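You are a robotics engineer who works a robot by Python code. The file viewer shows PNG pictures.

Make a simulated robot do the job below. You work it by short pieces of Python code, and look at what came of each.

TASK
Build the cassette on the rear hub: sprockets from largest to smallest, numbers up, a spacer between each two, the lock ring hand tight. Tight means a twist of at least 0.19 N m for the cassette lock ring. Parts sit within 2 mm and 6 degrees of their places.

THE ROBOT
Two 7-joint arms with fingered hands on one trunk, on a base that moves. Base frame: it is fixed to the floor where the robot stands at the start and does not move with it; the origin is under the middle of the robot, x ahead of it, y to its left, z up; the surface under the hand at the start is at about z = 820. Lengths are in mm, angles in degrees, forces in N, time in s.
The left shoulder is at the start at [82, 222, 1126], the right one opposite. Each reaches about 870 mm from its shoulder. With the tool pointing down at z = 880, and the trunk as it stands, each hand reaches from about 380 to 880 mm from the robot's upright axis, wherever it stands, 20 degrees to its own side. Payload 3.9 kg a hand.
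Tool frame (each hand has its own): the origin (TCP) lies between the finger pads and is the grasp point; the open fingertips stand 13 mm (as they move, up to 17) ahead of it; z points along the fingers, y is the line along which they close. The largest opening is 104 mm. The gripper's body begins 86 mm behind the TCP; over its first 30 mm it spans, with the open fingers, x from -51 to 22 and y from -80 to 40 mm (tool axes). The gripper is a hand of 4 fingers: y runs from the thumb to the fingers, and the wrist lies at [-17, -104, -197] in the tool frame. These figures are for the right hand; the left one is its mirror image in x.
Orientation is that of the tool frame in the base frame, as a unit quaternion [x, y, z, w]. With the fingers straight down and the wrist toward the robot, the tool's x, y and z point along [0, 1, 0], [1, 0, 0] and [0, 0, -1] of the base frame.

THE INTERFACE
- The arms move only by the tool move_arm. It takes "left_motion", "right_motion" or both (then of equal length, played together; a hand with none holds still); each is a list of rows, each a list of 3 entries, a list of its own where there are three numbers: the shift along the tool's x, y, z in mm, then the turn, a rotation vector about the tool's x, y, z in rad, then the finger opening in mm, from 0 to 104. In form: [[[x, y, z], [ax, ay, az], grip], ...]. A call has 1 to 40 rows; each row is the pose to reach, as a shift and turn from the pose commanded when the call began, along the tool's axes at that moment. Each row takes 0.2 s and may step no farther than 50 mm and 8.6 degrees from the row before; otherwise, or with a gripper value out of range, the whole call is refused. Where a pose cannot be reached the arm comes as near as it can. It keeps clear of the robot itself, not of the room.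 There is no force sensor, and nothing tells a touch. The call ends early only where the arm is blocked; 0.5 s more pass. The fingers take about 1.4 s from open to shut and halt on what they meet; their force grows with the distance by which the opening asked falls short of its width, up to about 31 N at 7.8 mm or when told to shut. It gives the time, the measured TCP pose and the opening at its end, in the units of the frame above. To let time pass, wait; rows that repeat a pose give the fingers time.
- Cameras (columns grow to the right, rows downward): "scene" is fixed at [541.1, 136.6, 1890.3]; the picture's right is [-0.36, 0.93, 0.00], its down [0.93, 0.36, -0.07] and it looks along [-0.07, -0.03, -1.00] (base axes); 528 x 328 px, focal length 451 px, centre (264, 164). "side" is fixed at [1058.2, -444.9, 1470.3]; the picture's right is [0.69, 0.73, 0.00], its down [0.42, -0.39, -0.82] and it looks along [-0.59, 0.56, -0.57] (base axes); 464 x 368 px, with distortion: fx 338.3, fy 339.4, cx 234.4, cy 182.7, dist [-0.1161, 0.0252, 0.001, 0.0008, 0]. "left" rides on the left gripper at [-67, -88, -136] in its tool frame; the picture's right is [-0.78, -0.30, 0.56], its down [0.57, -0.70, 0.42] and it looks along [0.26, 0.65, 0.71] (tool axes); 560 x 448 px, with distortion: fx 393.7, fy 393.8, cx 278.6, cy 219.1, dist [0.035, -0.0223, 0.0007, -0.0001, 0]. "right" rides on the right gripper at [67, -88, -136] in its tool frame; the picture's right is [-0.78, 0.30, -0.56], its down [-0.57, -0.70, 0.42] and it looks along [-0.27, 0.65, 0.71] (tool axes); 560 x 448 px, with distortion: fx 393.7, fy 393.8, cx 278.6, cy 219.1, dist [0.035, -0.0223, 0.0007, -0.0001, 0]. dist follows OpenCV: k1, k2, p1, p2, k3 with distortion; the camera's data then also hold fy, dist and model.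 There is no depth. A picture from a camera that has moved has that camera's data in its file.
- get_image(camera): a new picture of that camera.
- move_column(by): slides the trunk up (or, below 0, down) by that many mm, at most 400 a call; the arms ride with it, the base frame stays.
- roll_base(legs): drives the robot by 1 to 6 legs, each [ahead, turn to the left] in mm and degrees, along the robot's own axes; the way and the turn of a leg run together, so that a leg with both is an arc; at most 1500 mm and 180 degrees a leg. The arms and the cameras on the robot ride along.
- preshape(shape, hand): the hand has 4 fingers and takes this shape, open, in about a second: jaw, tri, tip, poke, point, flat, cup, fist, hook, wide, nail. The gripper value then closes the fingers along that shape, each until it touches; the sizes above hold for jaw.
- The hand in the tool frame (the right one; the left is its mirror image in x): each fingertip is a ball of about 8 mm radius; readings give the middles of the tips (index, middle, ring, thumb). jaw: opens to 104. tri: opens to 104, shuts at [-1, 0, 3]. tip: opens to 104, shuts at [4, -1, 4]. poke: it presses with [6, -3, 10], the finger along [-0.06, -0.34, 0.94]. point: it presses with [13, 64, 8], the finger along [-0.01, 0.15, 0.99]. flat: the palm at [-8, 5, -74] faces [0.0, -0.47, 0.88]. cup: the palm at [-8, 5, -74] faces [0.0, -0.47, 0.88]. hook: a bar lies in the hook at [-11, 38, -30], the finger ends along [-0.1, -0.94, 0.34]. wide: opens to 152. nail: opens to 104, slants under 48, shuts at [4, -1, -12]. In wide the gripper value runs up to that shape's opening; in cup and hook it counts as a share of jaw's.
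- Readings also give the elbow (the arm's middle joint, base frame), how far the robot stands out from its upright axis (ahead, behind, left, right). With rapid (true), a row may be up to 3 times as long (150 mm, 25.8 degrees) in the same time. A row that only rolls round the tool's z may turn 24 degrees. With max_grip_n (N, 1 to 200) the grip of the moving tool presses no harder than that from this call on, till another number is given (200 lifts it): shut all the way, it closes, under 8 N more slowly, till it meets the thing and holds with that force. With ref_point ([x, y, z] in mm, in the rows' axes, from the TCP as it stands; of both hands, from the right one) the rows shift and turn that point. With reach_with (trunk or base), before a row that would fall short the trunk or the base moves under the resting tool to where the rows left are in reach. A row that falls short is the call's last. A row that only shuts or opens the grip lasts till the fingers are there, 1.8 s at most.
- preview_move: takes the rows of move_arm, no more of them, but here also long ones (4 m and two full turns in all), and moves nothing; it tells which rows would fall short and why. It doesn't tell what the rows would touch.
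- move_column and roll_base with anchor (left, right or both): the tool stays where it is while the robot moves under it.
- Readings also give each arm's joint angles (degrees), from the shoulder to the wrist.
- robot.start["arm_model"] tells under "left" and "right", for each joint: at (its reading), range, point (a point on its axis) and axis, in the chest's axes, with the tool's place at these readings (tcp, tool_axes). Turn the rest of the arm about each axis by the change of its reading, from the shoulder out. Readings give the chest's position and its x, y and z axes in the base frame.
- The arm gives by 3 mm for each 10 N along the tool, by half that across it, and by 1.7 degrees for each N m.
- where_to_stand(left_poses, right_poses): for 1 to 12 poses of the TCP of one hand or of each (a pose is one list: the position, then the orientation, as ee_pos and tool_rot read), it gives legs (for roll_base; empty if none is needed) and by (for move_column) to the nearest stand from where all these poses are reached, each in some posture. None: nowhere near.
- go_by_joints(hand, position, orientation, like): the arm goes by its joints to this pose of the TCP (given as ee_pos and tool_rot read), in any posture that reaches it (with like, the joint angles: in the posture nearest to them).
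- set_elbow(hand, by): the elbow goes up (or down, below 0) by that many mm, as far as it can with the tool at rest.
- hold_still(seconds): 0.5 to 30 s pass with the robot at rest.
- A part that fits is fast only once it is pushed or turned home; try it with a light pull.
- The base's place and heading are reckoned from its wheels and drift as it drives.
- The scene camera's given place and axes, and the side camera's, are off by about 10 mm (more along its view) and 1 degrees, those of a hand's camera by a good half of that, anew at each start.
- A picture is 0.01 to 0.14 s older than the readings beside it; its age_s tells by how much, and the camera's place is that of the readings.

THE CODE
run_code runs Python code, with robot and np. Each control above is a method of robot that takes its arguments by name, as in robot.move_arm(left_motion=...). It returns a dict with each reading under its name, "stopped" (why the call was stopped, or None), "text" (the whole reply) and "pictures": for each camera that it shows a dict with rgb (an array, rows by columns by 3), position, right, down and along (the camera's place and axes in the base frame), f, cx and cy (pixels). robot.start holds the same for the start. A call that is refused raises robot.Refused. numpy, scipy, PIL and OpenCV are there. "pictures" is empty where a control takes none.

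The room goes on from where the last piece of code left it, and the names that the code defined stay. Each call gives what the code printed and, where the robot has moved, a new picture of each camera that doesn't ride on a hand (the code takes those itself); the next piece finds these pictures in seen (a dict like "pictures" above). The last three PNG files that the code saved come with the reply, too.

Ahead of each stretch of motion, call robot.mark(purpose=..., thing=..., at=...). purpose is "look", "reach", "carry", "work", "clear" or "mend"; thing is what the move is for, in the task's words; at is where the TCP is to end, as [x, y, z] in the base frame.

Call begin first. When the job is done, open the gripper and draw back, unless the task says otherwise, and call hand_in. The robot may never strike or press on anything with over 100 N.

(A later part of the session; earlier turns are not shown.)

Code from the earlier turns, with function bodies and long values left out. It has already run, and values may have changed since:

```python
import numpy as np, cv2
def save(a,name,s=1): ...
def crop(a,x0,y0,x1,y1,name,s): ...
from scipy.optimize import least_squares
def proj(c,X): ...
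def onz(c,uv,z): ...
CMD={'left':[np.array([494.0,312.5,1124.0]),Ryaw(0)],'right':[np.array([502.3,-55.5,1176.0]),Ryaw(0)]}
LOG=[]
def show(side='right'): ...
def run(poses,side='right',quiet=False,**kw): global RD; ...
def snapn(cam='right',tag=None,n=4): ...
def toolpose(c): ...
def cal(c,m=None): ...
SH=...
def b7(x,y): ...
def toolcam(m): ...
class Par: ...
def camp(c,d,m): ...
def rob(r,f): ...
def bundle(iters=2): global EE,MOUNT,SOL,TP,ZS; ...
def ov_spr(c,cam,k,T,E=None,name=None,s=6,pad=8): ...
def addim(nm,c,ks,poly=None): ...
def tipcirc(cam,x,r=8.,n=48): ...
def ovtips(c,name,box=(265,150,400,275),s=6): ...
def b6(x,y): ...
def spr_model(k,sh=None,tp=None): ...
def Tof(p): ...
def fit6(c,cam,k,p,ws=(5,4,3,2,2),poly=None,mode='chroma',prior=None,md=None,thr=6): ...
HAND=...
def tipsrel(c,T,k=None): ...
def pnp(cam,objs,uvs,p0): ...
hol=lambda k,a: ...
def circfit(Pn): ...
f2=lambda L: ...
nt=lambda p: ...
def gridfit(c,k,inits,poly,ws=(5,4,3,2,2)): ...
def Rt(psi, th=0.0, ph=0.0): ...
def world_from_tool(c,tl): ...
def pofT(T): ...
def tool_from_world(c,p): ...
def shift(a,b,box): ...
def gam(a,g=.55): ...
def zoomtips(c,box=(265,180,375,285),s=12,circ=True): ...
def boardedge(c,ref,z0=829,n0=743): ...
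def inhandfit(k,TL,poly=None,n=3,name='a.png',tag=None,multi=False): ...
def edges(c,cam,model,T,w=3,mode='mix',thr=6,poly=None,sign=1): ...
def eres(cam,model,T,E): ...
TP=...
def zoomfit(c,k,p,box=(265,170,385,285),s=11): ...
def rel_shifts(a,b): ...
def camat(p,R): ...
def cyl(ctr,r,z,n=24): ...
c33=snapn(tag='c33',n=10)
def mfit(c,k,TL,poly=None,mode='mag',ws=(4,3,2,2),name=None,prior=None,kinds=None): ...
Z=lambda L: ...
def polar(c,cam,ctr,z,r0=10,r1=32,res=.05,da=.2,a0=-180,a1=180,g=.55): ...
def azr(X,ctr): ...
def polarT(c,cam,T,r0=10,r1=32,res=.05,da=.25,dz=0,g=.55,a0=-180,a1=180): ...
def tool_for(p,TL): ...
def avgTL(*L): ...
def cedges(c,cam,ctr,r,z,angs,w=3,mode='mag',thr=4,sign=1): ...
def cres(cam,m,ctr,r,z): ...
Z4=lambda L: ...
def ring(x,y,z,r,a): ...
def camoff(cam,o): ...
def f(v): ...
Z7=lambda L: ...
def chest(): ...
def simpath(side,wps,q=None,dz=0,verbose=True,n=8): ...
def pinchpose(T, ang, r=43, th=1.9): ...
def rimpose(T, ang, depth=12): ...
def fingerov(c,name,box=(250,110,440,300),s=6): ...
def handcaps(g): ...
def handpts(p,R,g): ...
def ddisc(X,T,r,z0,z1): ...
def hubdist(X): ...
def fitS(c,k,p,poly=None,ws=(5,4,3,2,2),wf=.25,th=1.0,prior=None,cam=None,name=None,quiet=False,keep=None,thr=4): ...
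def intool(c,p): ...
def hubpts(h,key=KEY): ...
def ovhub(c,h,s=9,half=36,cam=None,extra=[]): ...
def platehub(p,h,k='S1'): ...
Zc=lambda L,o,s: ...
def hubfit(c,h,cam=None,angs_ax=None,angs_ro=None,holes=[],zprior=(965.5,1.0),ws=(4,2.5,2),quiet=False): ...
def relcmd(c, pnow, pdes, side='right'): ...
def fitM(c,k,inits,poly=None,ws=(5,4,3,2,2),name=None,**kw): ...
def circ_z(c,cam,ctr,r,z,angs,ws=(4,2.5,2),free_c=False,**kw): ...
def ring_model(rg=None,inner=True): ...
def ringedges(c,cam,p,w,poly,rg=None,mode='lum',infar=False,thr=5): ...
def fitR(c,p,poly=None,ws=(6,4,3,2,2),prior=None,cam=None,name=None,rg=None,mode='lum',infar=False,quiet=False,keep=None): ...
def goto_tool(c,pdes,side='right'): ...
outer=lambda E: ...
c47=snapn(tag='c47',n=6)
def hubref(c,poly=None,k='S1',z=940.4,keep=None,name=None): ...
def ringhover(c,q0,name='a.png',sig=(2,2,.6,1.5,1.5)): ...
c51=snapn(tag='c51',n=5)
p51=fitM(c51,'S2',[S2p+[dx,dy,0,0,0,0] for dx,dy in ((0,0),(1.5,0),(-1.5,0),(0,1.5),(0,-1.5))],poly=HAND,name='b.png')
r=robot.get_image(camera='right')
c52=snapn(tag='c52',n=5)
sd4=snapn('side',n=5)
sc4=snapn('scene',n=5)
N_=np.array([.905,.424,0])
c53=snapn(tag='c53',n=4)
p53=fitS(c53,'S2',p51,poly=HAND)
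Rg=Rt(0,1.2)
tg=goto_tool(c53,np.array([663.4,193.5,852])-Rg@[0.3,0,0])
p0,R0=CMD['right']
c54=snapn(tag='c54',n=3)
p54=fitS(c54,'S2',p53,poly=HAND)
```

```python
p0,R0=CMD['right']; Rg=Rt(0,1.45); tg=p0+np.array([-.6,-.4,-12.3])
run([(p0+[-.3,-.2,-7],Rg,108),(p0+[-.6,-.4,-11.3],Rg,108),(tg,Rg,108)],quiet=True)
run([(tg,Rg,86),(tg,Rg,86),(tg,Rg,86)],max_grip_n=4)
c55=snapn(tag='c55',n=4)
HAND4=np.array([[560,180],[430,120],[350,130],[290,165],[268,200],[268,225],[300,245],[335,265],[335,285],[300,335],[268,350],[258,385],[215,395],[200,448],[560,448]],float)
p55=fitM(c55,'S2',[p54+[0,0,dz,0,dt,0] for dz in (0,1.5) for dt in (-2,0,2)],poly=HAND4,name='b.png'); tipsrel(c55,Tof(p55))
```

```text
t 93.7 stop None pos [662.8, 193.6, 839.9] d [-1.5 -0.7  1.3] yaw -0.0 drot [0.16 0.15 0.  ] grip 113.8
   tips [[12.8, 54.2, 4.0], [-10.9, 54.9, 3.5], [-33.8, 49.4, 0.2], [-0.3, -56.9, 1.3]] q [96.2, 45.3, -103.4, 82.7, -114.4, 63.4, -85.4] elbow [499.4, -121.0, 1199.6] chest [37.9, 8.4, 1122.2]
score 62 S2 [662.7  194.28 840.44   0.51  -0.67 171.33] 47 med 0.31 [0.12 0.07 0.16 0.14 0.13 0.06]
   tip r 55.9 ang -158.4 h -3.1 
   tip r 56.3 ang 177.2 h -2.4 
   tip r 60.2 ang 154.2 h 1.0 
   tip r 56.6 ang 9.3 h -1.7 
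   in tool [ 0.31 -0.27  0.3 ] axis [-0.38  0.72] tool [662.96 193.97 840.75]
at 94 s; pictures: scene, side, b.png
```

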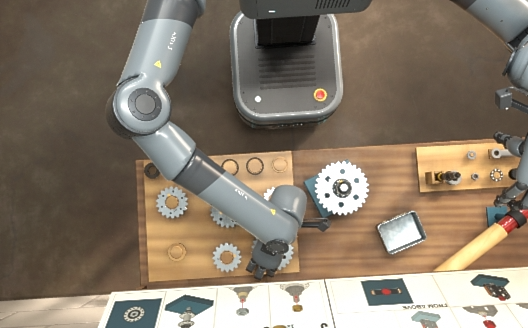

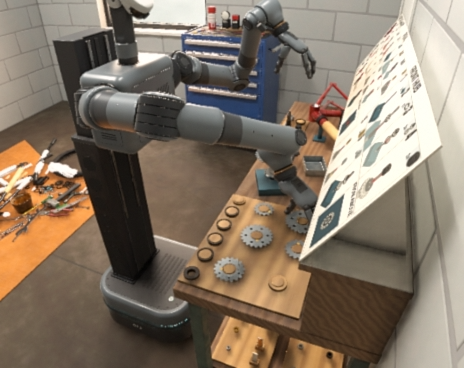

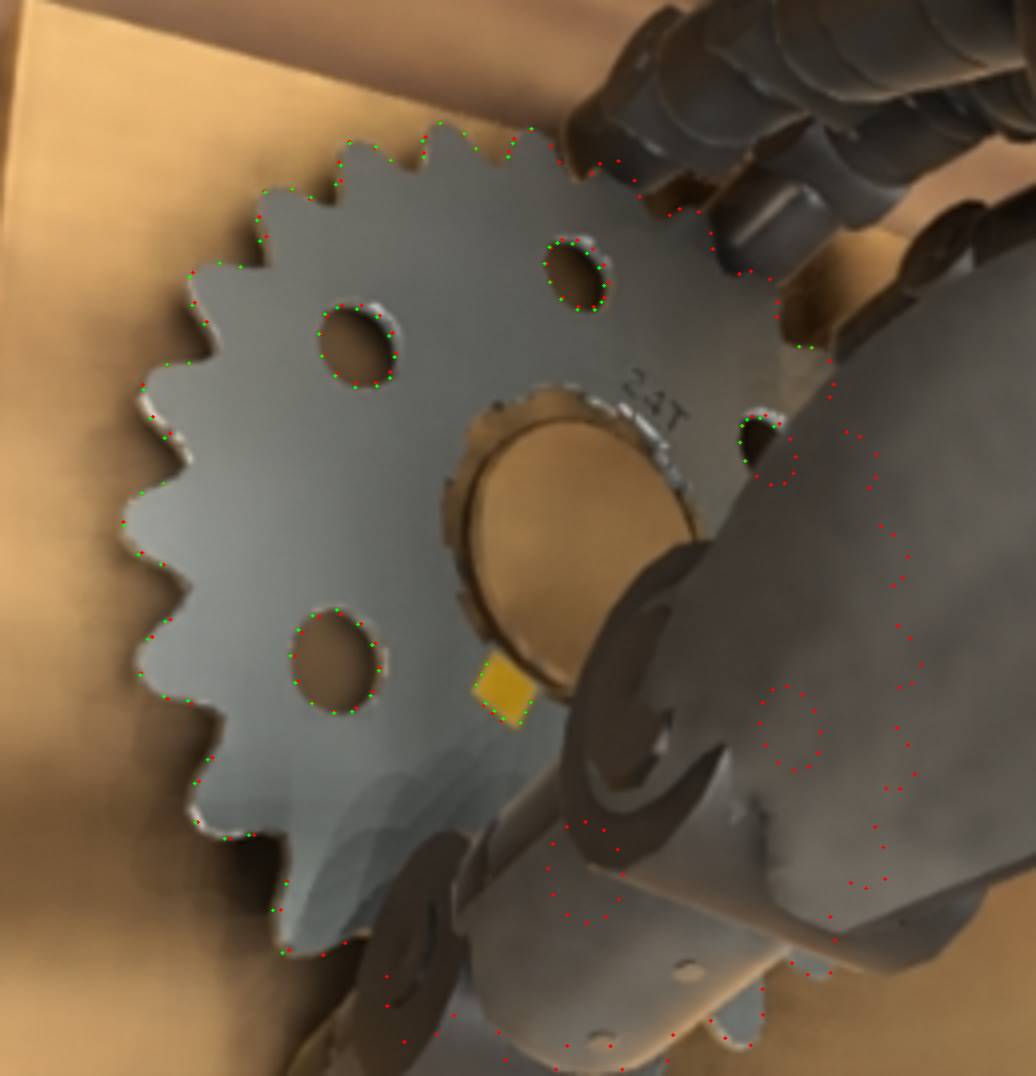

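```python
RD=robot.hold_still(seconds=0.5); show()
TPS={k:TP.copy() for k in SH}
_spr=spr_model
def spr_model(k,sh=None,tp=None): return _spr(k,sh,TPS[k] if tp is None else tp)
def refine_shape(k,views,Rtip):
    # views: (c,p,poly)
    ps=[np.array(p) for _,p,_ in views]; sh=SH[k].copy(); tp=TPS[k].copy(); sh[0]=Rtip
    for it in range(2):
        md=_spr(k,sh,tp); md=(*md[:3],1.0); EE=[]
        for (c,_,poly),p in zip(views,ps):
            E=edges(c,cal(c),md,Tof(p),2.5,'mag',4,poly); E['wt']=np.where(E['face'],.25,1.); EE.append(E)
        def un(v): return np.array([Rtip,sh[1],v[0],v[1],v[2]]),np.array([tp[0],v[3],v[4],v[5],v[6]])
        v0=np.r_[sh[2],sh[3],sh[4],tp[1:5]]
        def f(v):
            md=_spr(k,*un(v)); md=(*md[:3],1.0)
            r=[rob(eres(cal(c),md,Tof(v[7+6*i:13+6*i]),E)/.25,1) for i,((c,_,_),E) in enumerate(zip(views,EE))]
            return np.concatenate(r+[(v[:7]-v0)/np.array([1,1,1,.1,.1,1,1])])
        s=least_squares(f,np.r_[v0,np.concatenate(ps)]); sh,tp=un(s.x); ps=[s.x[7+6*i:13+6*i] for i in range(len(views))]
    print(k,sh.round(2),tp.round(3),'med',np.median(np.abs(s.fun*.25)).round(2)); [print('  ',p.round(2)) for p in ps]
    SH[k]=sh; TPS[k]=tp; return ps
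_=refine_shape('S2',[(c51,p51,HAND4),(c53,p53,HAND4),(c54,p54,HAND4),(c55,p55,HAND4)],50.45)
c56=snapn(tag='c56',n=3); p56=fitS(c56,'S2',_[-1],poly=HAND4,name='b.png'); tipsrel(c56,Tof(p56))
```

```text
t 94.2 stop None pos [662.8, 193.7, 840.0] d [-1.5 -0.6  1.4] yaw -0.0 drot [0.08 0.23 0.  ] grip 113.0
   tips [[12.8, 54.2, 4.0], [-10.9, 54.9, 3.5], [-33.8, 49.4, 0.2], [0.0, -57.7, 1.6]] q [96.2, 45.3, -103.4, 82.7, -114.3, 63.4, -85.5] elbow [499.4, -121.0, 1199.6] chest [37.9, 8.4, 1122.1]
S2 [50.45  5.47 32.27  4.78 -7.49] [ 0.373  0.141  0.399 21.699  3.026] med 0.09
   [663.35 194.26 839.88   0.22  -0.26 170.73]
   [663.36 193.26 839.54   0.34  -0.07 170.79]
   [663.89 193.51 840.23   0.13  -0.09 170.73]
   [662.8  194.23 840.54   0.08  -0.83 171.25]
S2 [663.08 194.18 840.35  -0.01  -0.67 171.25] 47 med 0.09 [0.1  0.06 0.15 0.13 0.11 0.06]
   tip r 55.7 ang -158.1 h -2.9 
   tip r 56.0 ang 177.4 h -2.4 
   tip r 59.9 ang 154.3 h 0.7 
   tip r 57.7 ang 8.9 h -1.9 
   in tool [0.14 0.03 0.44] axis [0.14 0.68] tool [663.03 194.04 840.78]
at 94 s; pictures: scene, side, b.png
```

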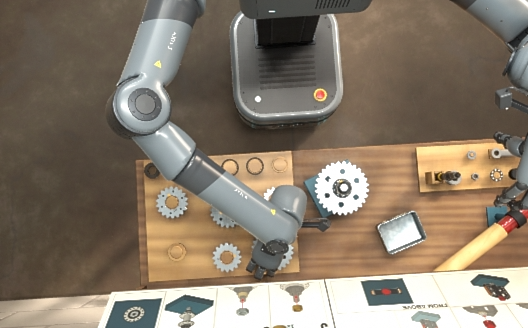

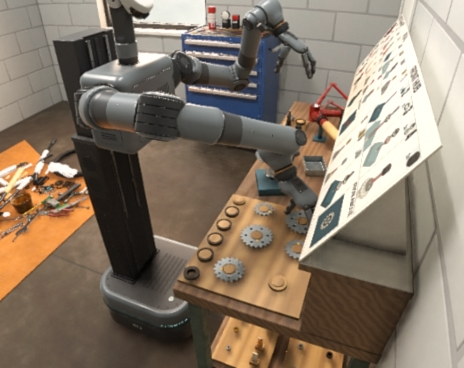

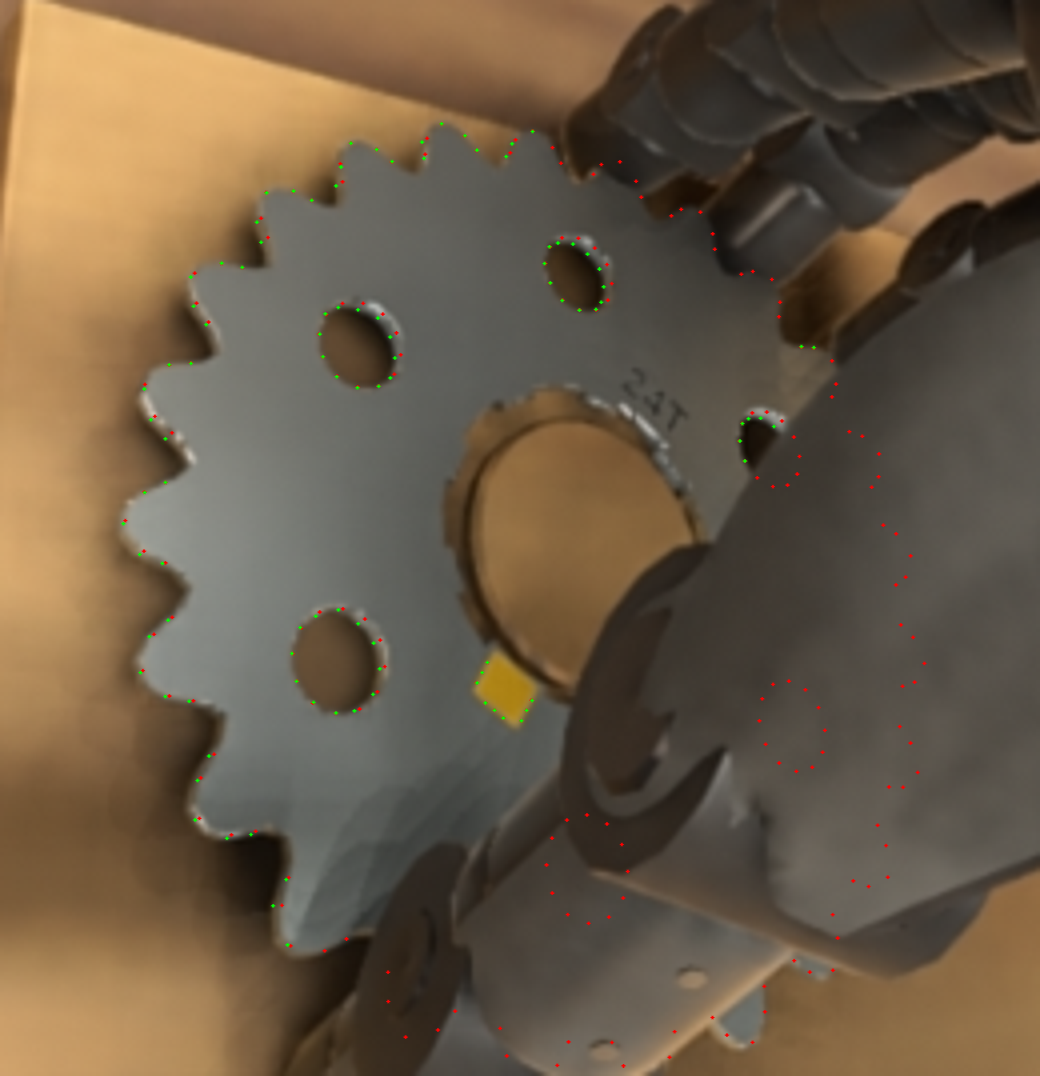

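```python
a=fingerov(c56,None,(250,130,420,290),4); b=fingerov(c33,None,(250,130,420,290),4); c_=fingerov(c47,None,(250,150,420,310),4); d_=fingerov(LOG[0],None,(250,130,420,290),4)
save(np.vstack([np.hstack([a,b]),np.hstack([c_,d_])]),'a.png')
```

```text
at 94 s; pictures: a.png
```

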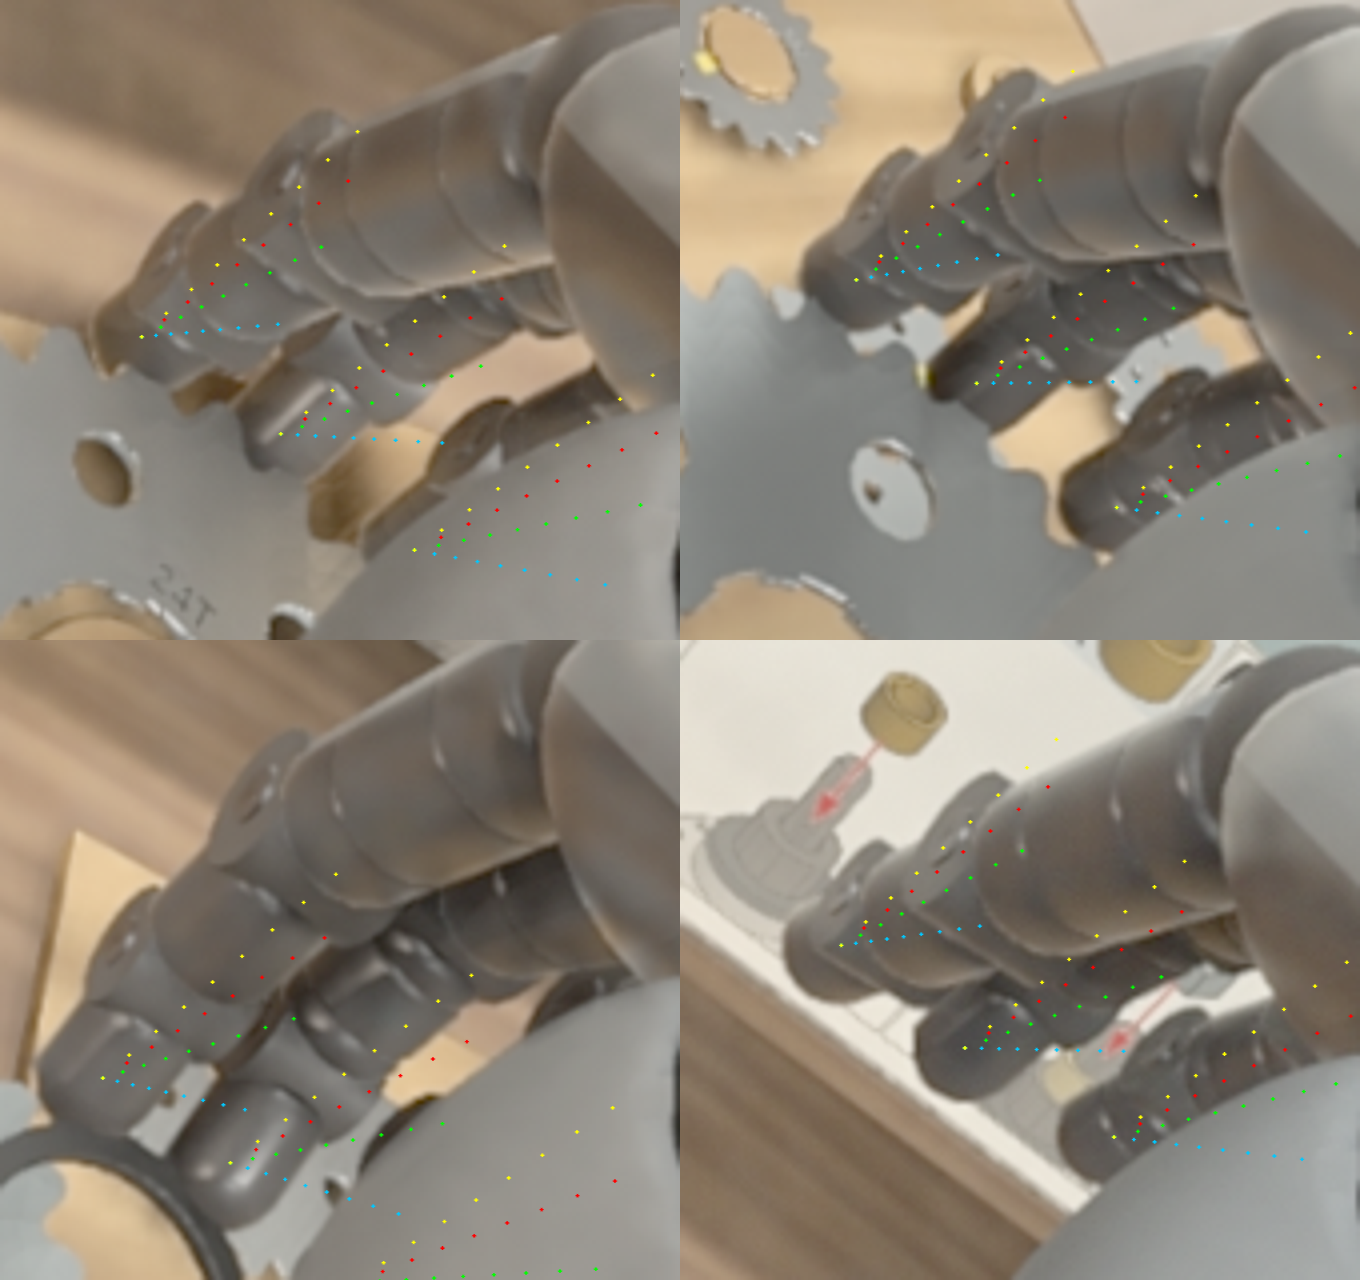

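```python
robot.mark(purpose="carry",thing="24T sprocket",at=[471,279,950])
TL=tool_from_world(c56,p56); p0,R0=CMD['right']
run([(p0+[0,0,4],R0,86),(p0+[0,0,9],R0,86)])
c57=snapn(tag='c57',n=3); p57=fitM(c57,'S2',[world_from_tool(c57,TL)+[0,0,dz,0,dt,0] for dz in (0,-2) for dt in (-2,0,2)],poly=HAND4,name='b.png'); tipsrel(c57,Tof(p57))
```

```text
t 95.0 stop None pos [663.6, 191.8, 847.3] d [-0.7 -2.5 -0.3] yaw -0.0 drot [0.08 0.23 0.  ] grip 98.4
   tips [[11.8, 51.3, 4.0], [-11.3, 52.7, 3.6], [-33.8, 49.4, 0.2], [-0.1, -51.0, 4.0]] q [96.8, 46.1, -103.1, 83.2, -113.7, 63.9, -86.1] elbow [497.0, -122.6, 1205.1] chest [38.4, 8.5, 1122.1]
score 21 S2 [664.78 192.55 841.96  -2.14   0.03 168.63] 32 med 0.48 [0.16 0.12 0.27 0.2  0.18 0.08]
   tip r 52.2 ang -155.0 h 4.2 
   tip r 53.2 ang 179.7 h 3.6 
   tip r 59.0 ang 156.9 h 6.0 
   tip r 51.6 ang 10.7 h 1.2 
   in tool [-0.73  0.53  6.44] axis [2.33 1.36] tool [664.1  193.26 848.38]
at 95 s; pictures: scene, side, b.png
```

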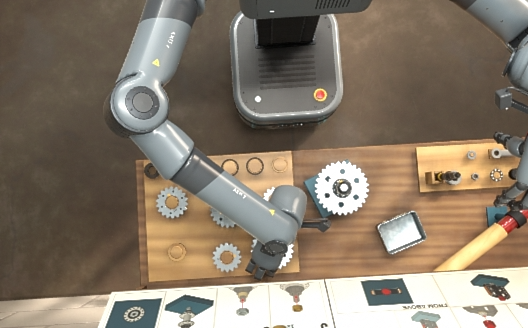

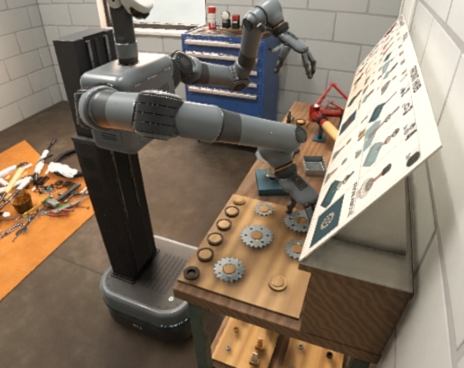

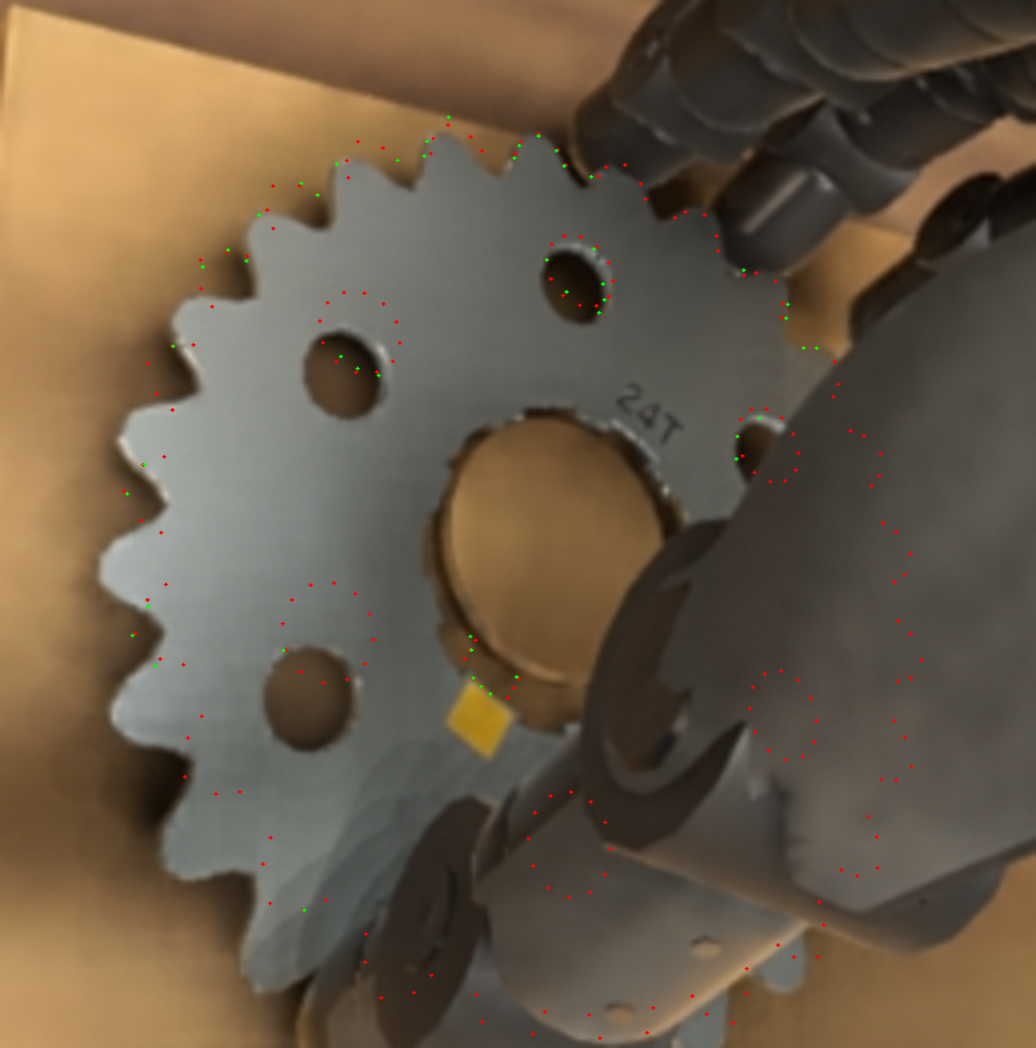

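```python
p57=fitM(c57,'S2',[np.array([x,193.5,z,tx,ty,171]) for x in (662,664) for z in (840,842) for tx in (0,-4) for ty in (-3,-6,-9)],poly=HAND4,name='b.png',ws=(7,5,4,3,2,2)); tipsrel(c57,Tof(p57))
T=Tof(p57); X=T[0]+cyl([0,0],48.6,-1.85,36)@T[1].T; print(X[:,2].min(),X[:,2].max())
```

```text
score 85 S2 [660.37 192.11 841.86   0.37  -6.92 172.09] 57 med 0.10 [0.07 0.05 0.12 0.13 0.12 0.05]
   tip r 56.7 ang -158.9 h -3.0 
   tip r 57.5 ang 177.7 h -2.7 
   tip r 62.8 ang 156.5 h 1.1 
   tip r 46.7 ang 6.5 h 7.0 
   in tool [-1.18 -3.88  6.43] axis [-0.18 -5.57] tool [664.1  193.26 848.38]
834.164551056436 845.8867196517771
at 95 s; pictures: b.png
```

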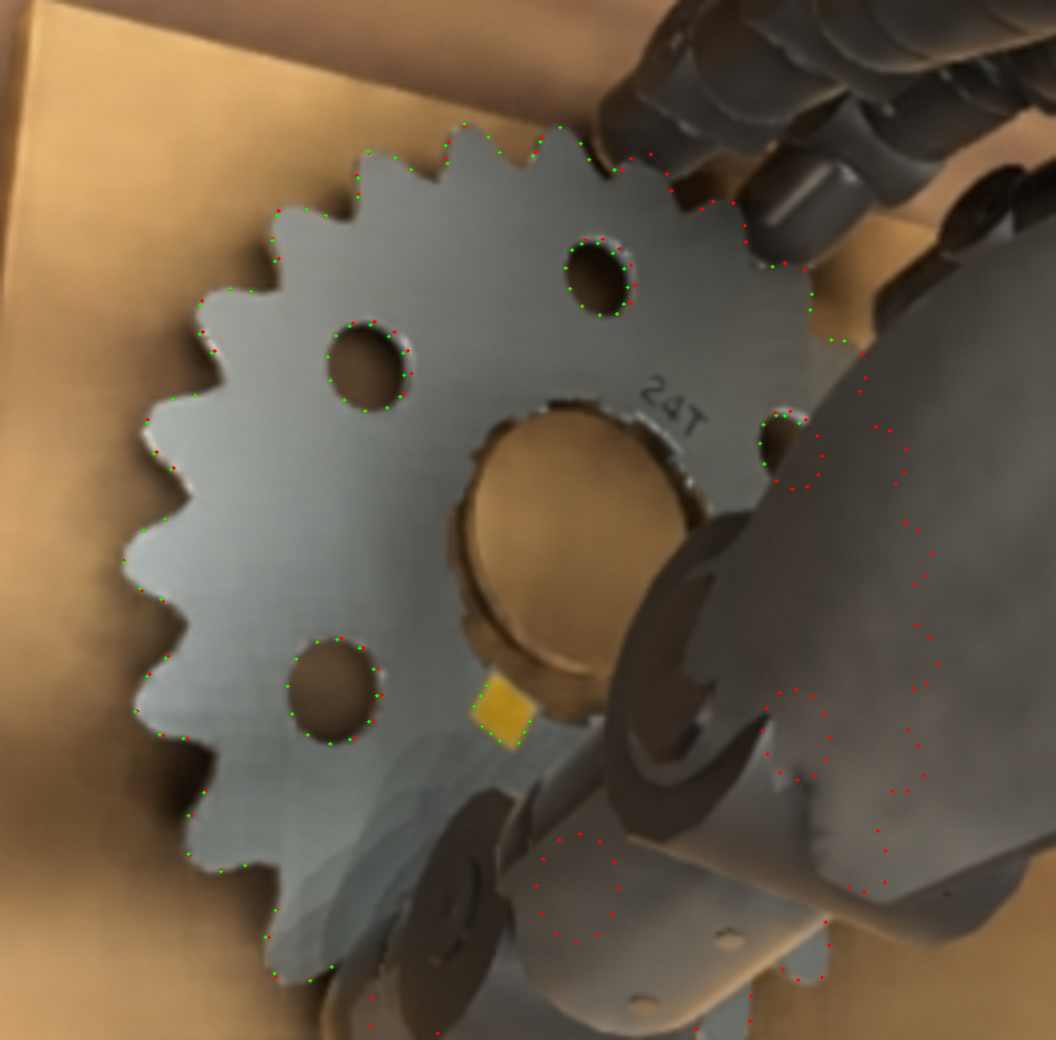

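```python
robot.mark(purpose="mend",thing="24T sprocket",at=[664,194,846])
p0,R0=CMD['right']; p1=p0+[2.8,1.4,0]
run([(p1,R0,86),(p1,R0,86),(p1,R0,108)],max_grip_n=30)
c58=snapn(tag='c58',n=4); p58=fitM(c58,'S2',[np.array([x,193.5,z,0,ty,172]) for x in (661,663.5) for z in (840,841.5) for ty in (0,-4)],poly=HAND4,name='b.png',ws=(7,5,4,3,2,2)); tipsrel(c58,Tof(p58))
```

```text
t 96.3 stop None pos [664.9, 192.9, 849.0] d [-2.2 -2.8  1.4] yaw -0.0 drot [0.08 0.23 0.  ] grip 106.6
   tips [[12.4, 60.2, 1.8], [-10.5, 61.1, 3.3], [-35.1, 61.3, -1.0], [0.1, -62.4, -0.3]] q [96.7, 45.8, -103.0, 82.4, -113.6, 63.7, -86.6] elbow [497.4, -121.4, 1202.3] chest [38.3, 8.5, 1122.1]
score 29 S2 [658.44 194.25 843.92  -5.51   3.04 168.24] 38 med 0.44 [0.12 0.09 0.23 0.22 0.17 0.06]
   tip r 68.6 ang -158.3 h 7.4 
   tip r 69.5 ang -177.2 h 3.7 
   tip r 77.3 ang 164.2 h 5.5 
   tip r 54.8 ang 11.8 h -1.3 
   in tool [ 0.12 -7.66  2.7 ] axis [5.69 4.43] tool [666.03 194.12 846.81]
at 96 s; pictures: scene, side, b.png
```

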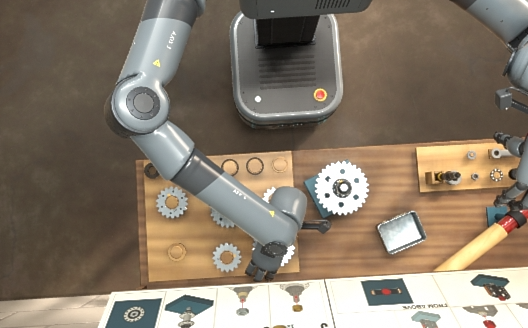

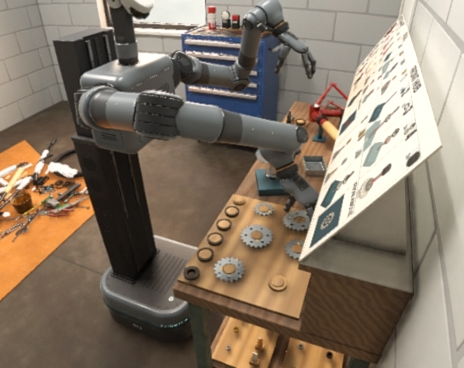

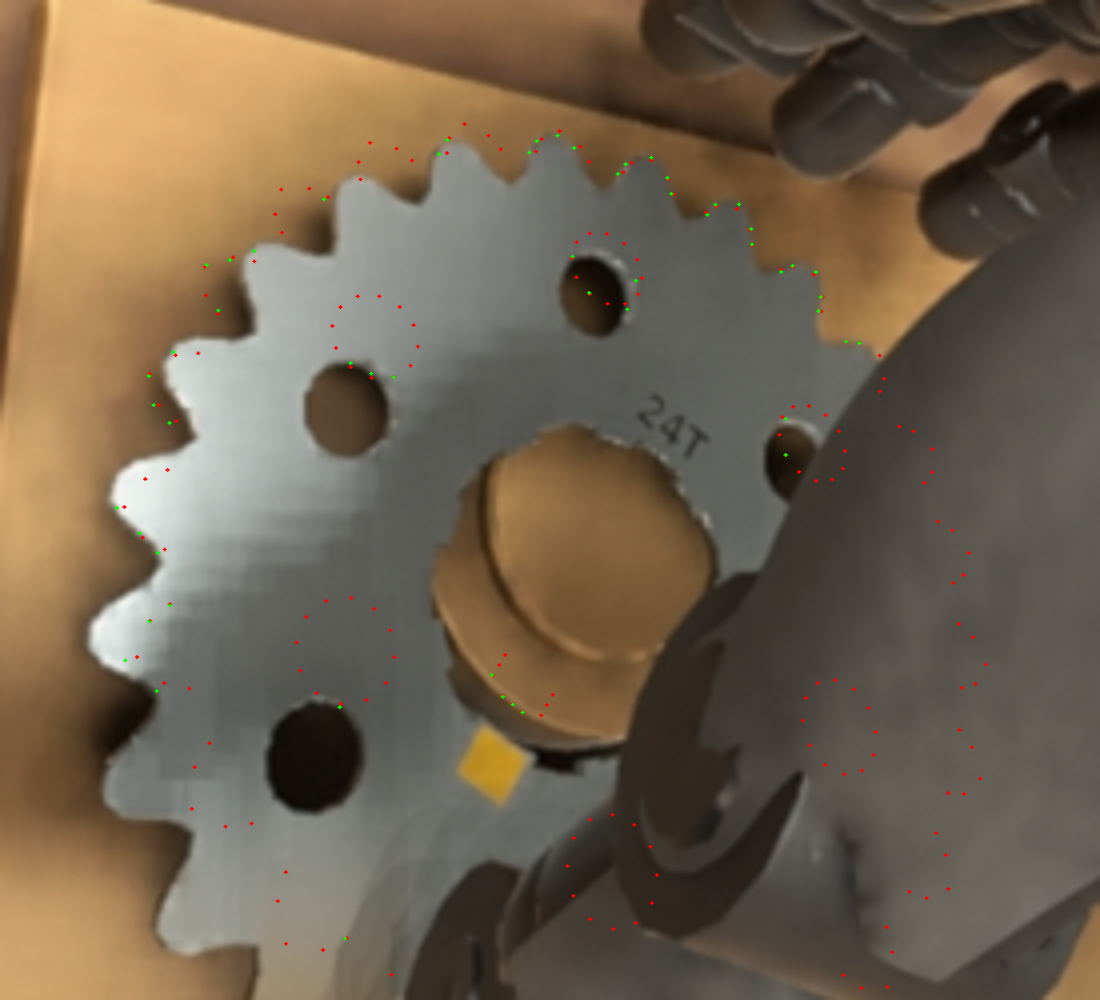

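```python
def croporg(c,k,p):
    md=spr_model(k); uv=proj(cal(c),Tof(p)[0]+md[0]@Tof(p)[1][:,:2].T); return np.maximum(uv.min(0)-30,0).astype(int)
o0=croporg(c58,'S2',p58)
obs=Zc([(596,292),(349,408),(315,755),(795,458)],o0,4)
q,e=pnp(cal(c58),[hol('S2',a) for a in (210,270,330,150)],obs,p57); print(q.round(1),e)
p58=fitM(c58,'S2',[q],poly=HAND4,name='b.png'); tipsrel(c58,Tof(p58))
T=Tof(p58); X=T[0]+cyl([0,0],48.6,-1.85,36)@T[1].T; print(X[:,2].min(),X[:,2].max())
X=onz(cal(c58),Zc([(487,470),(492,540),(540,615),(600,657),(660,650)],o0,4),841); print('peg',circfit(X))
X=onz(cal(c58),Zc([(437,600),(470,665),(530,712),(590,735),(630,733)],o0,4),838); print('riser',circfit(X))
```

```text
[654.3 192.3 838.2   1.  -12.1 175. ] 0.20792006576988342
score 84 S2 [653.64 192.38 839.11   0.37 -10.79 174.35] 52 med 0.12 [0.07 0.05 0.14 0.16 0.14 0.06]
   tip r 74.1 ang -163.4 h -6.4 
   tip r 73.9 ang 178.8 h -8.0 
   tip r 81.4 ang 161.5 h -3.7 
   tip r 47.9 ang 3.3 h 15.7 
   in tool [ -1.77 -12.58   7.39] axis [-0.18 -9.34] tool [666.03 194.12 846.81]
828.1930160748158 846.3907605914246
peg (array([662.85773526, 193.57372403]), np.float64(15.655190947263318))
riser (array([660.69237519, 193.60693212]), np.float64(20.75111625966351))
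at 96 s; pictures: b.png
```

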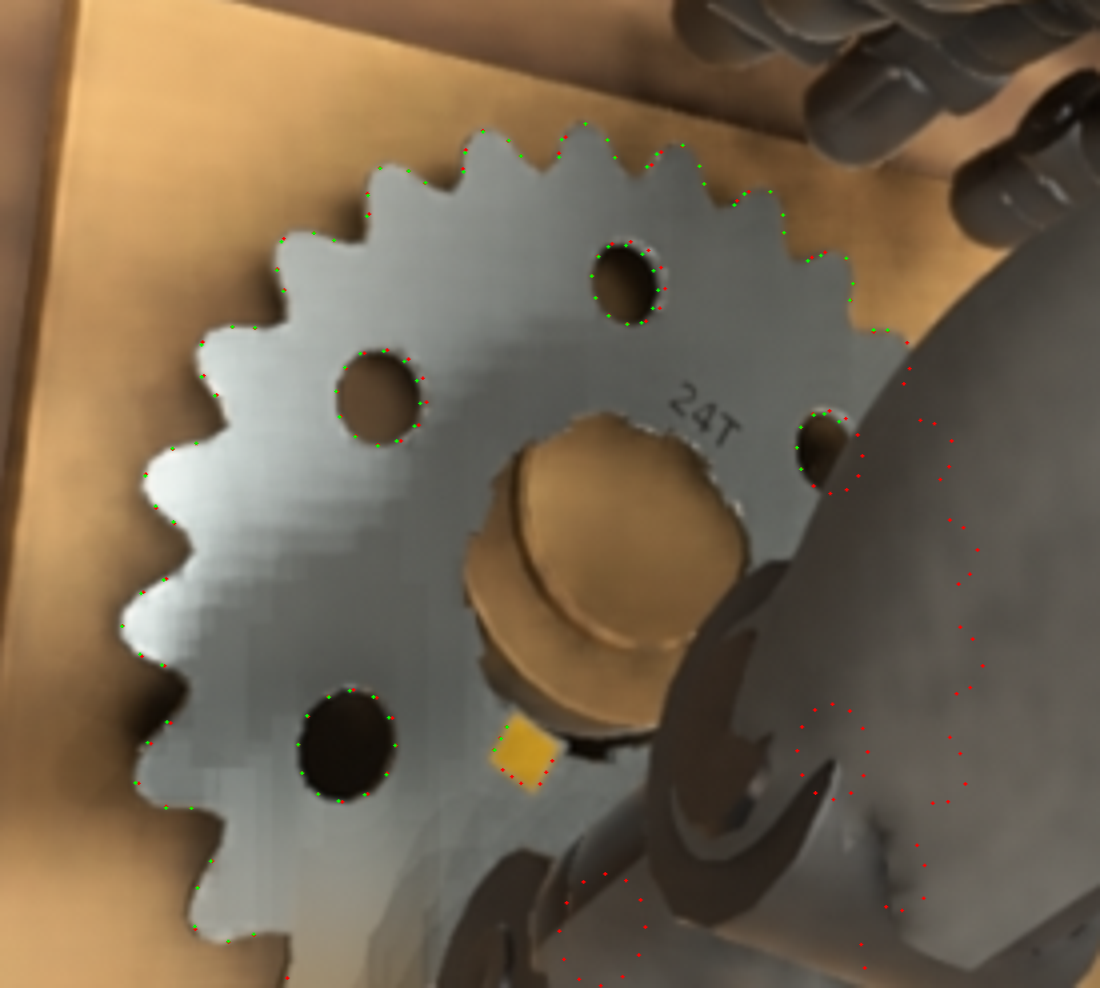

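```python
Rp=Rt(3,3.0); th=np.array([0.1,-62.4,-0.3]); off=np.array([1.0,1.1,-.5])
def thumbat(x,y,z): return np.array([x,y,z])-Rp@th+off
u=np.array([np.cos(np.radians(6)),np.sin(np.radians(6))]); e0=np.array([653.6,192.4])-47.8*u
f_=lambda s,z: (thumbat(*(e0+(s-5.5)*u),z),Rp,108)
P=[f_(-3.5,845),f_(-4.5,840),f_(-3,837),f_(1,836.9),f_(5,836.9),f_(8,836.9),f_(9.6,836.9)]
print([p.round(1).tolist() for p,_,_ in P]); run(P)
c59=snapn(tag='c59',n=4); p59=fitM(c59,'S2',[np.array([x,193.5,z,0,ty,174]) for x,z,ty in ((663,840,0),(662,843,-8),(661,843,-14),(663,844,-14),(657,841,-12),(654,840,-11))],poly=HAND4,name='b.png',ws=(7,5,4,3,2,2)); tipsrel(c59,Tof(p59))
```

```text
[[660.4, 190.7, 847.5], [659.4, 190.6, 842.5], [660.9, 190.8, 839.5], [664.8, 191.2, 839.4], [668.8, 191.6, 839.4], [671.8, 191.9, 839.4], [673.4, 192.1, 839.4]]
t 98.2 stop None pos [671.4, 190.6, 840.7] d [-2.  -1.5  1.3] yaw 3.0 drot [-0.16  0.16 -0.  ] grip 106.5
   tips [[12.4, 60.2, 1.8], [-10.5, 61.1, 3.3], [-35.1, 61.3, -1.0], [0.1, -64.0, -0.3]] q [96.2, 46.4, -103.8, 83.4, -116.3, 61.1, -87.2] elbow [496.1, -125.6, 1197.1] chest [37.6, 8.4, 1122.2]
score 77 S2 [654.88 192.02 840.74   0.28 -10.84 174.18] 50 med 0.13 [0.08 0.05 0.14 0.16 0.14 0.05]
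   tip r 75.6 ang -163.4 h -12.7 
   tip r 76.7 ang 179.3 h -14.4 
   tip r 85.0 ang 162.8 h -10.3 
   tip r 47.8 ang 11.4 h 6.5 
   in tool [  2.26 -15.76  -0.44] axis [ 0.28 -7.9 ] tool [670.75 190.59 841.09]
at 98 s; pictures: scene, side, b.png
```

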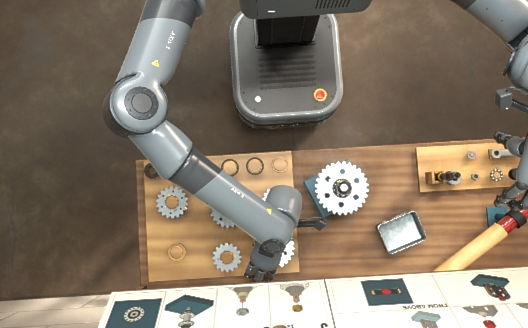

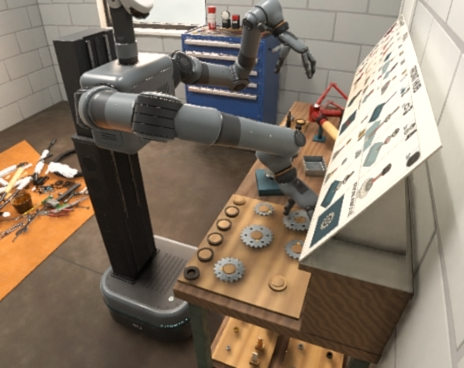

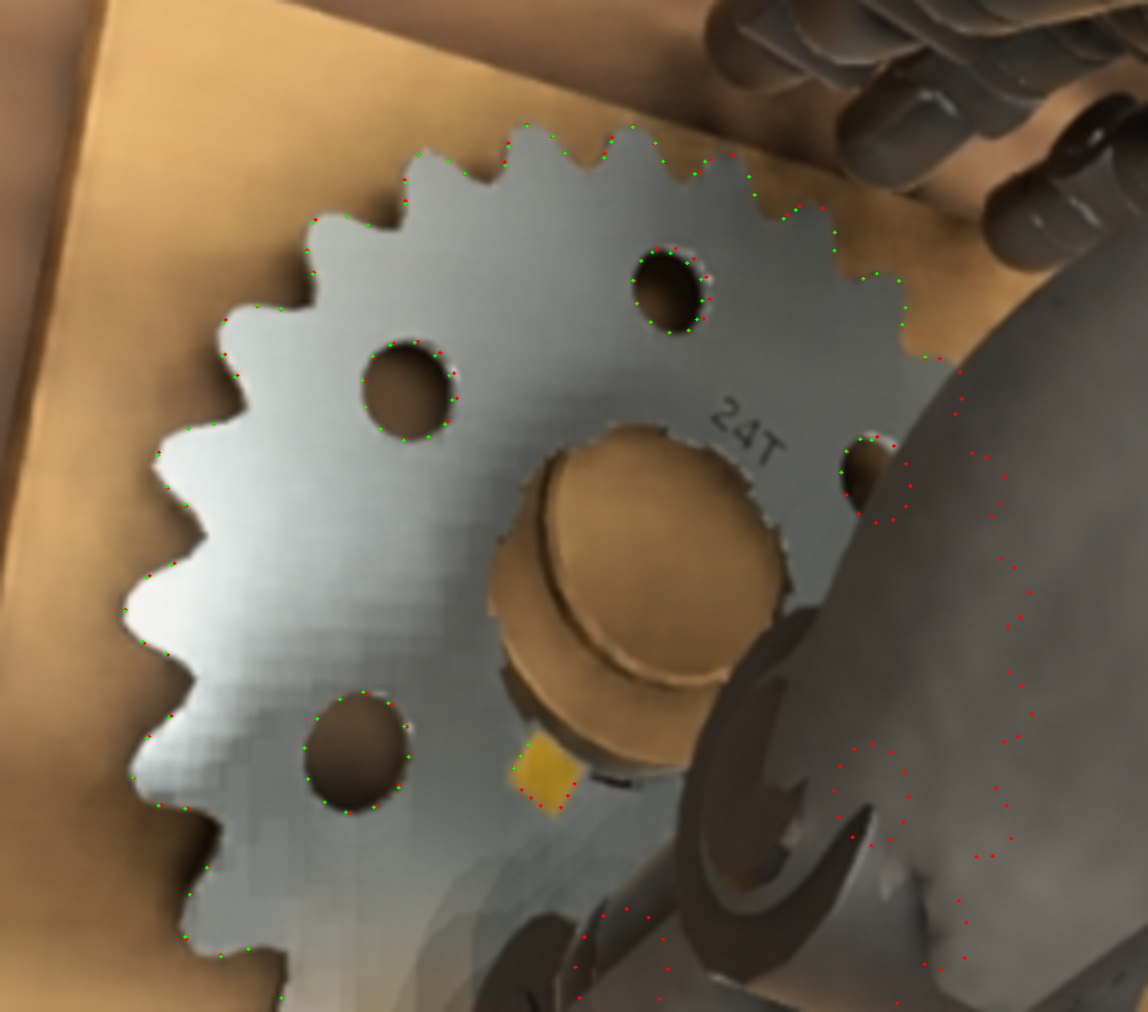

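```python
cm=cal(c54); v=cm['position'][:2]-p54[:2]; azc=np.degrees(np.arctan2(v[1],v[0])); p54=fitS(c54,'S2',p54,poly=HAND4)
save(np.vstack([polar(c54,cm,p54,p54[2]+1,11,19,.03,.25,g=.8)]),'a.png')
cm=cal(c59); o0=croporg(c59,'S2',p59)
for z in (840.5,841.5):
    X=onz(cm,Zc([(556,480),(550,520),(575,598),(625,657),(700,680)],o0,4),z)
    s=least_squares(lambda v:np.linalg.norm(X[:,:2]-v,axis=1)-14.5,[663,193]); print(z,s.x.round(2),s.fun.round(2),(s.x-p59[:2]).round(2))
```

```text
S2 [663.89 193.51 840.23   0.13  -0.09 170.73] 67 med 0.09 [0.09 0.06 0.14 0.1  0.1  0.04]
840.5 [662.72 192.06] [-0.03  0.25 -0.18 -0.08  0.16] [7.84 0.04]
841.5 [662.21 192.48] [-0.07  0.24 -0.16 -0.07  0.12] [7.32 0.46]
at 98 s; pictures: a.png
```

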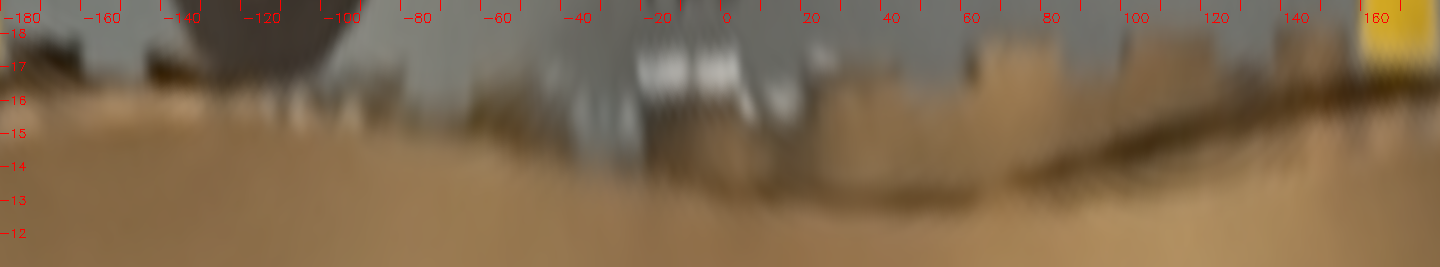

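```python
p0,R0=CMD['right']; Rp=Rt(2,7.0); th=np.array([0,-49.3,2.8]); off=np.array([1.1,1.0,-.7])
A=np.array([595.9,190.0,840.5])-Rp@th+off; print(A,A-off+Rp@[11.5,49,4],A-off+Rp@[-11,50,4])
u3=np.array([1,.035,0])
P=[(p0+[0,0,7],R0,108),(p0+[-6,0,17],Rt(2.5,4.5),98),(A+[7,0,17],Rt(2,6.5),82),(A+[0,0,13],Rp,82),(A+[0,0,9],Rp,82),(A+[0,0,4],Rp,82),(A+[0,0,0.5],Rp,82),(A,Rp,82)]
run(P)
HAND5=np.array([[560,180],[430,120],[350,130],[290,165],[255,200],[255,245],[290,275],[330,285],[300,335],[268,350],[250,375],[205,385],[195,448],[560,448]],float)
c60=snapn(tag='c60',n=3); p60=fitM(c60,'S2',[np.array([655,192.3,z,0,ty,174]) for z,ty in ((843,0),(842.5,-3),(842,-6),(843,3),(841,-10))],poly=HAND5,name='b.png',ws=(7,5,4,3,2,2)); tipsrel(c60,Tof(p60))
```

```text
[645.56169061 192.6958116  848.58728785] [693.15266126 204.90314753 851.28870107] [694.92984146 182.45149328 851.41057042]
t 100.1 stop None pos [644.7, 191.3, 848.9] d [-0.9 -1.4  0.3] yaw 1.9 drot [-0.11  0.02 -0.14] grip 82.9
   tips [[11.6, 49.3, 3.8], [-11.5, 48.5, 4.7], [-33.8, 49.1, -0.5], [-0.7, -50.5, 3.4]] q [98.7, 46.3, -104.7, 91.0, -121.5, 66.3, -77.8] elbow [495.9, -121.9, 1212.7] chest [38.2, 8.5, 1122.2]
score 62 S2 [655.09 192.18 842.28   0.38  -1.53 174.47] 40 med 0.09 [0.14 0.06 0.17 0.14 0.12 0.08]
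   tip r 41.3 ang -157.1 h 7.9 
   tip r 40.9 ang 170.2 h 7.1 
   tip r 52.2 ang 146.2 h 12.5 
   tip r 59.6 ang 8.8 h -1.0 
   in tool [0.7  8.91 8.03] axis [-0.4   5.38] tool [645.3  191.16 849.18]
at 100 s; pictures: scene, side, b.png
```

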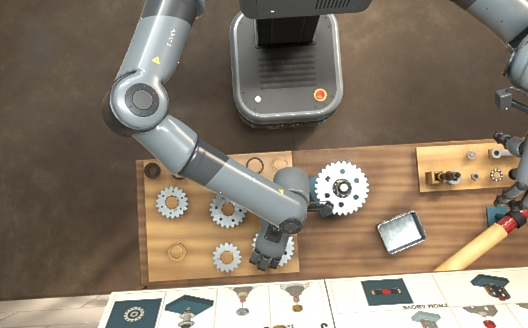

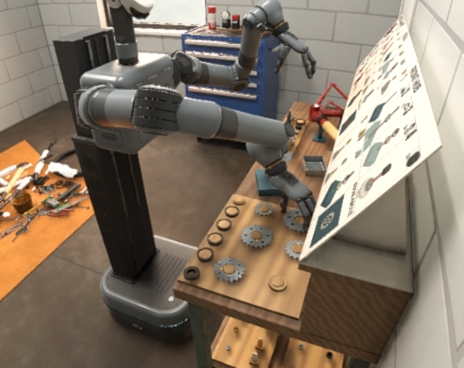

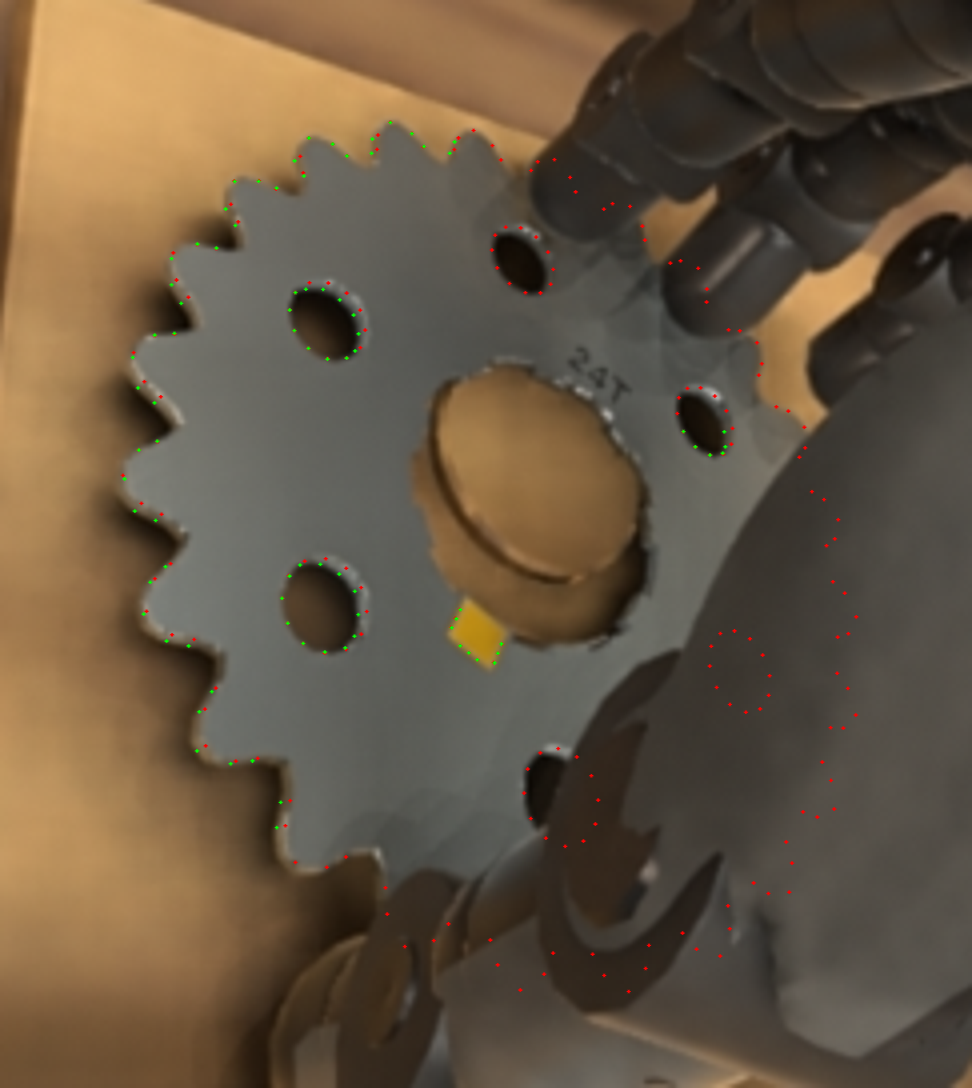

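```python
p0,R0=CMD['right']
run([(p0+u3*s,R0,82) for s in (3,6.5,9,10)],quiet=True)
p1=p0+u3*10; Rg=Rt(0,2.0); B=np.array([664.3,193.8,848.5])
run([(p1+[1,0,2],Rt(1.5,6.5),92),(B+[-2,0,3],Rt(.5,4),105),(B,Rg,105)])
c61=snapn(tag='c61',n=3); p61=fitM(c61,'S2',[np.array([x,192.5,z,0,ty,174.5]) for x,z,ty in ((663,840,0),(661,841,-4),(665,840,0),(658,841,-10))],poly=HAND4,name='b.png',ws=(7,5,4,3,2,2)); tipsrel(c61,Tof(p61))
```

```text
t 102.5 stop None pos [662.1, 192.6, 848.3] d [-2.2 -1.2 -0.2] yaw 0.2 drot [ 0.08 -0.19  0.16] grip 100.9
   tips [[11.7, 59.0, 2.9], [-11.1, 60.2, 3.3], [-35.1, 60.3, 0.3], [0.1, -61.8, 0.3]] q [96.8, 46.1, -103.0, 84.0, -115.1, 64.3, -85.0] elbow [496.5, -120.1, 1202.0] chest [38.0, 8.4, 1122.8]
score 19 S2 [669.41 191.45 839.98  -7.76   2.74 173.83] 30 med 0.39 [0.21 0.12 0.26 0.18 0.23 0.07]
   tip r 53.7 ang -162.1 h 11.7 
   tip r 55.2 ang 174.0 h 8.4 
   tip r 64.7 ang 152.6 h 8.1 
   tip r 67.9 ang 6.2 h 2.1 
   in tool [-0.49  5.66  8.38] axis [7.76 5.02] tool [663.41 191.92 848.13]
at 103 s; pictures: scene, side, b.png
```

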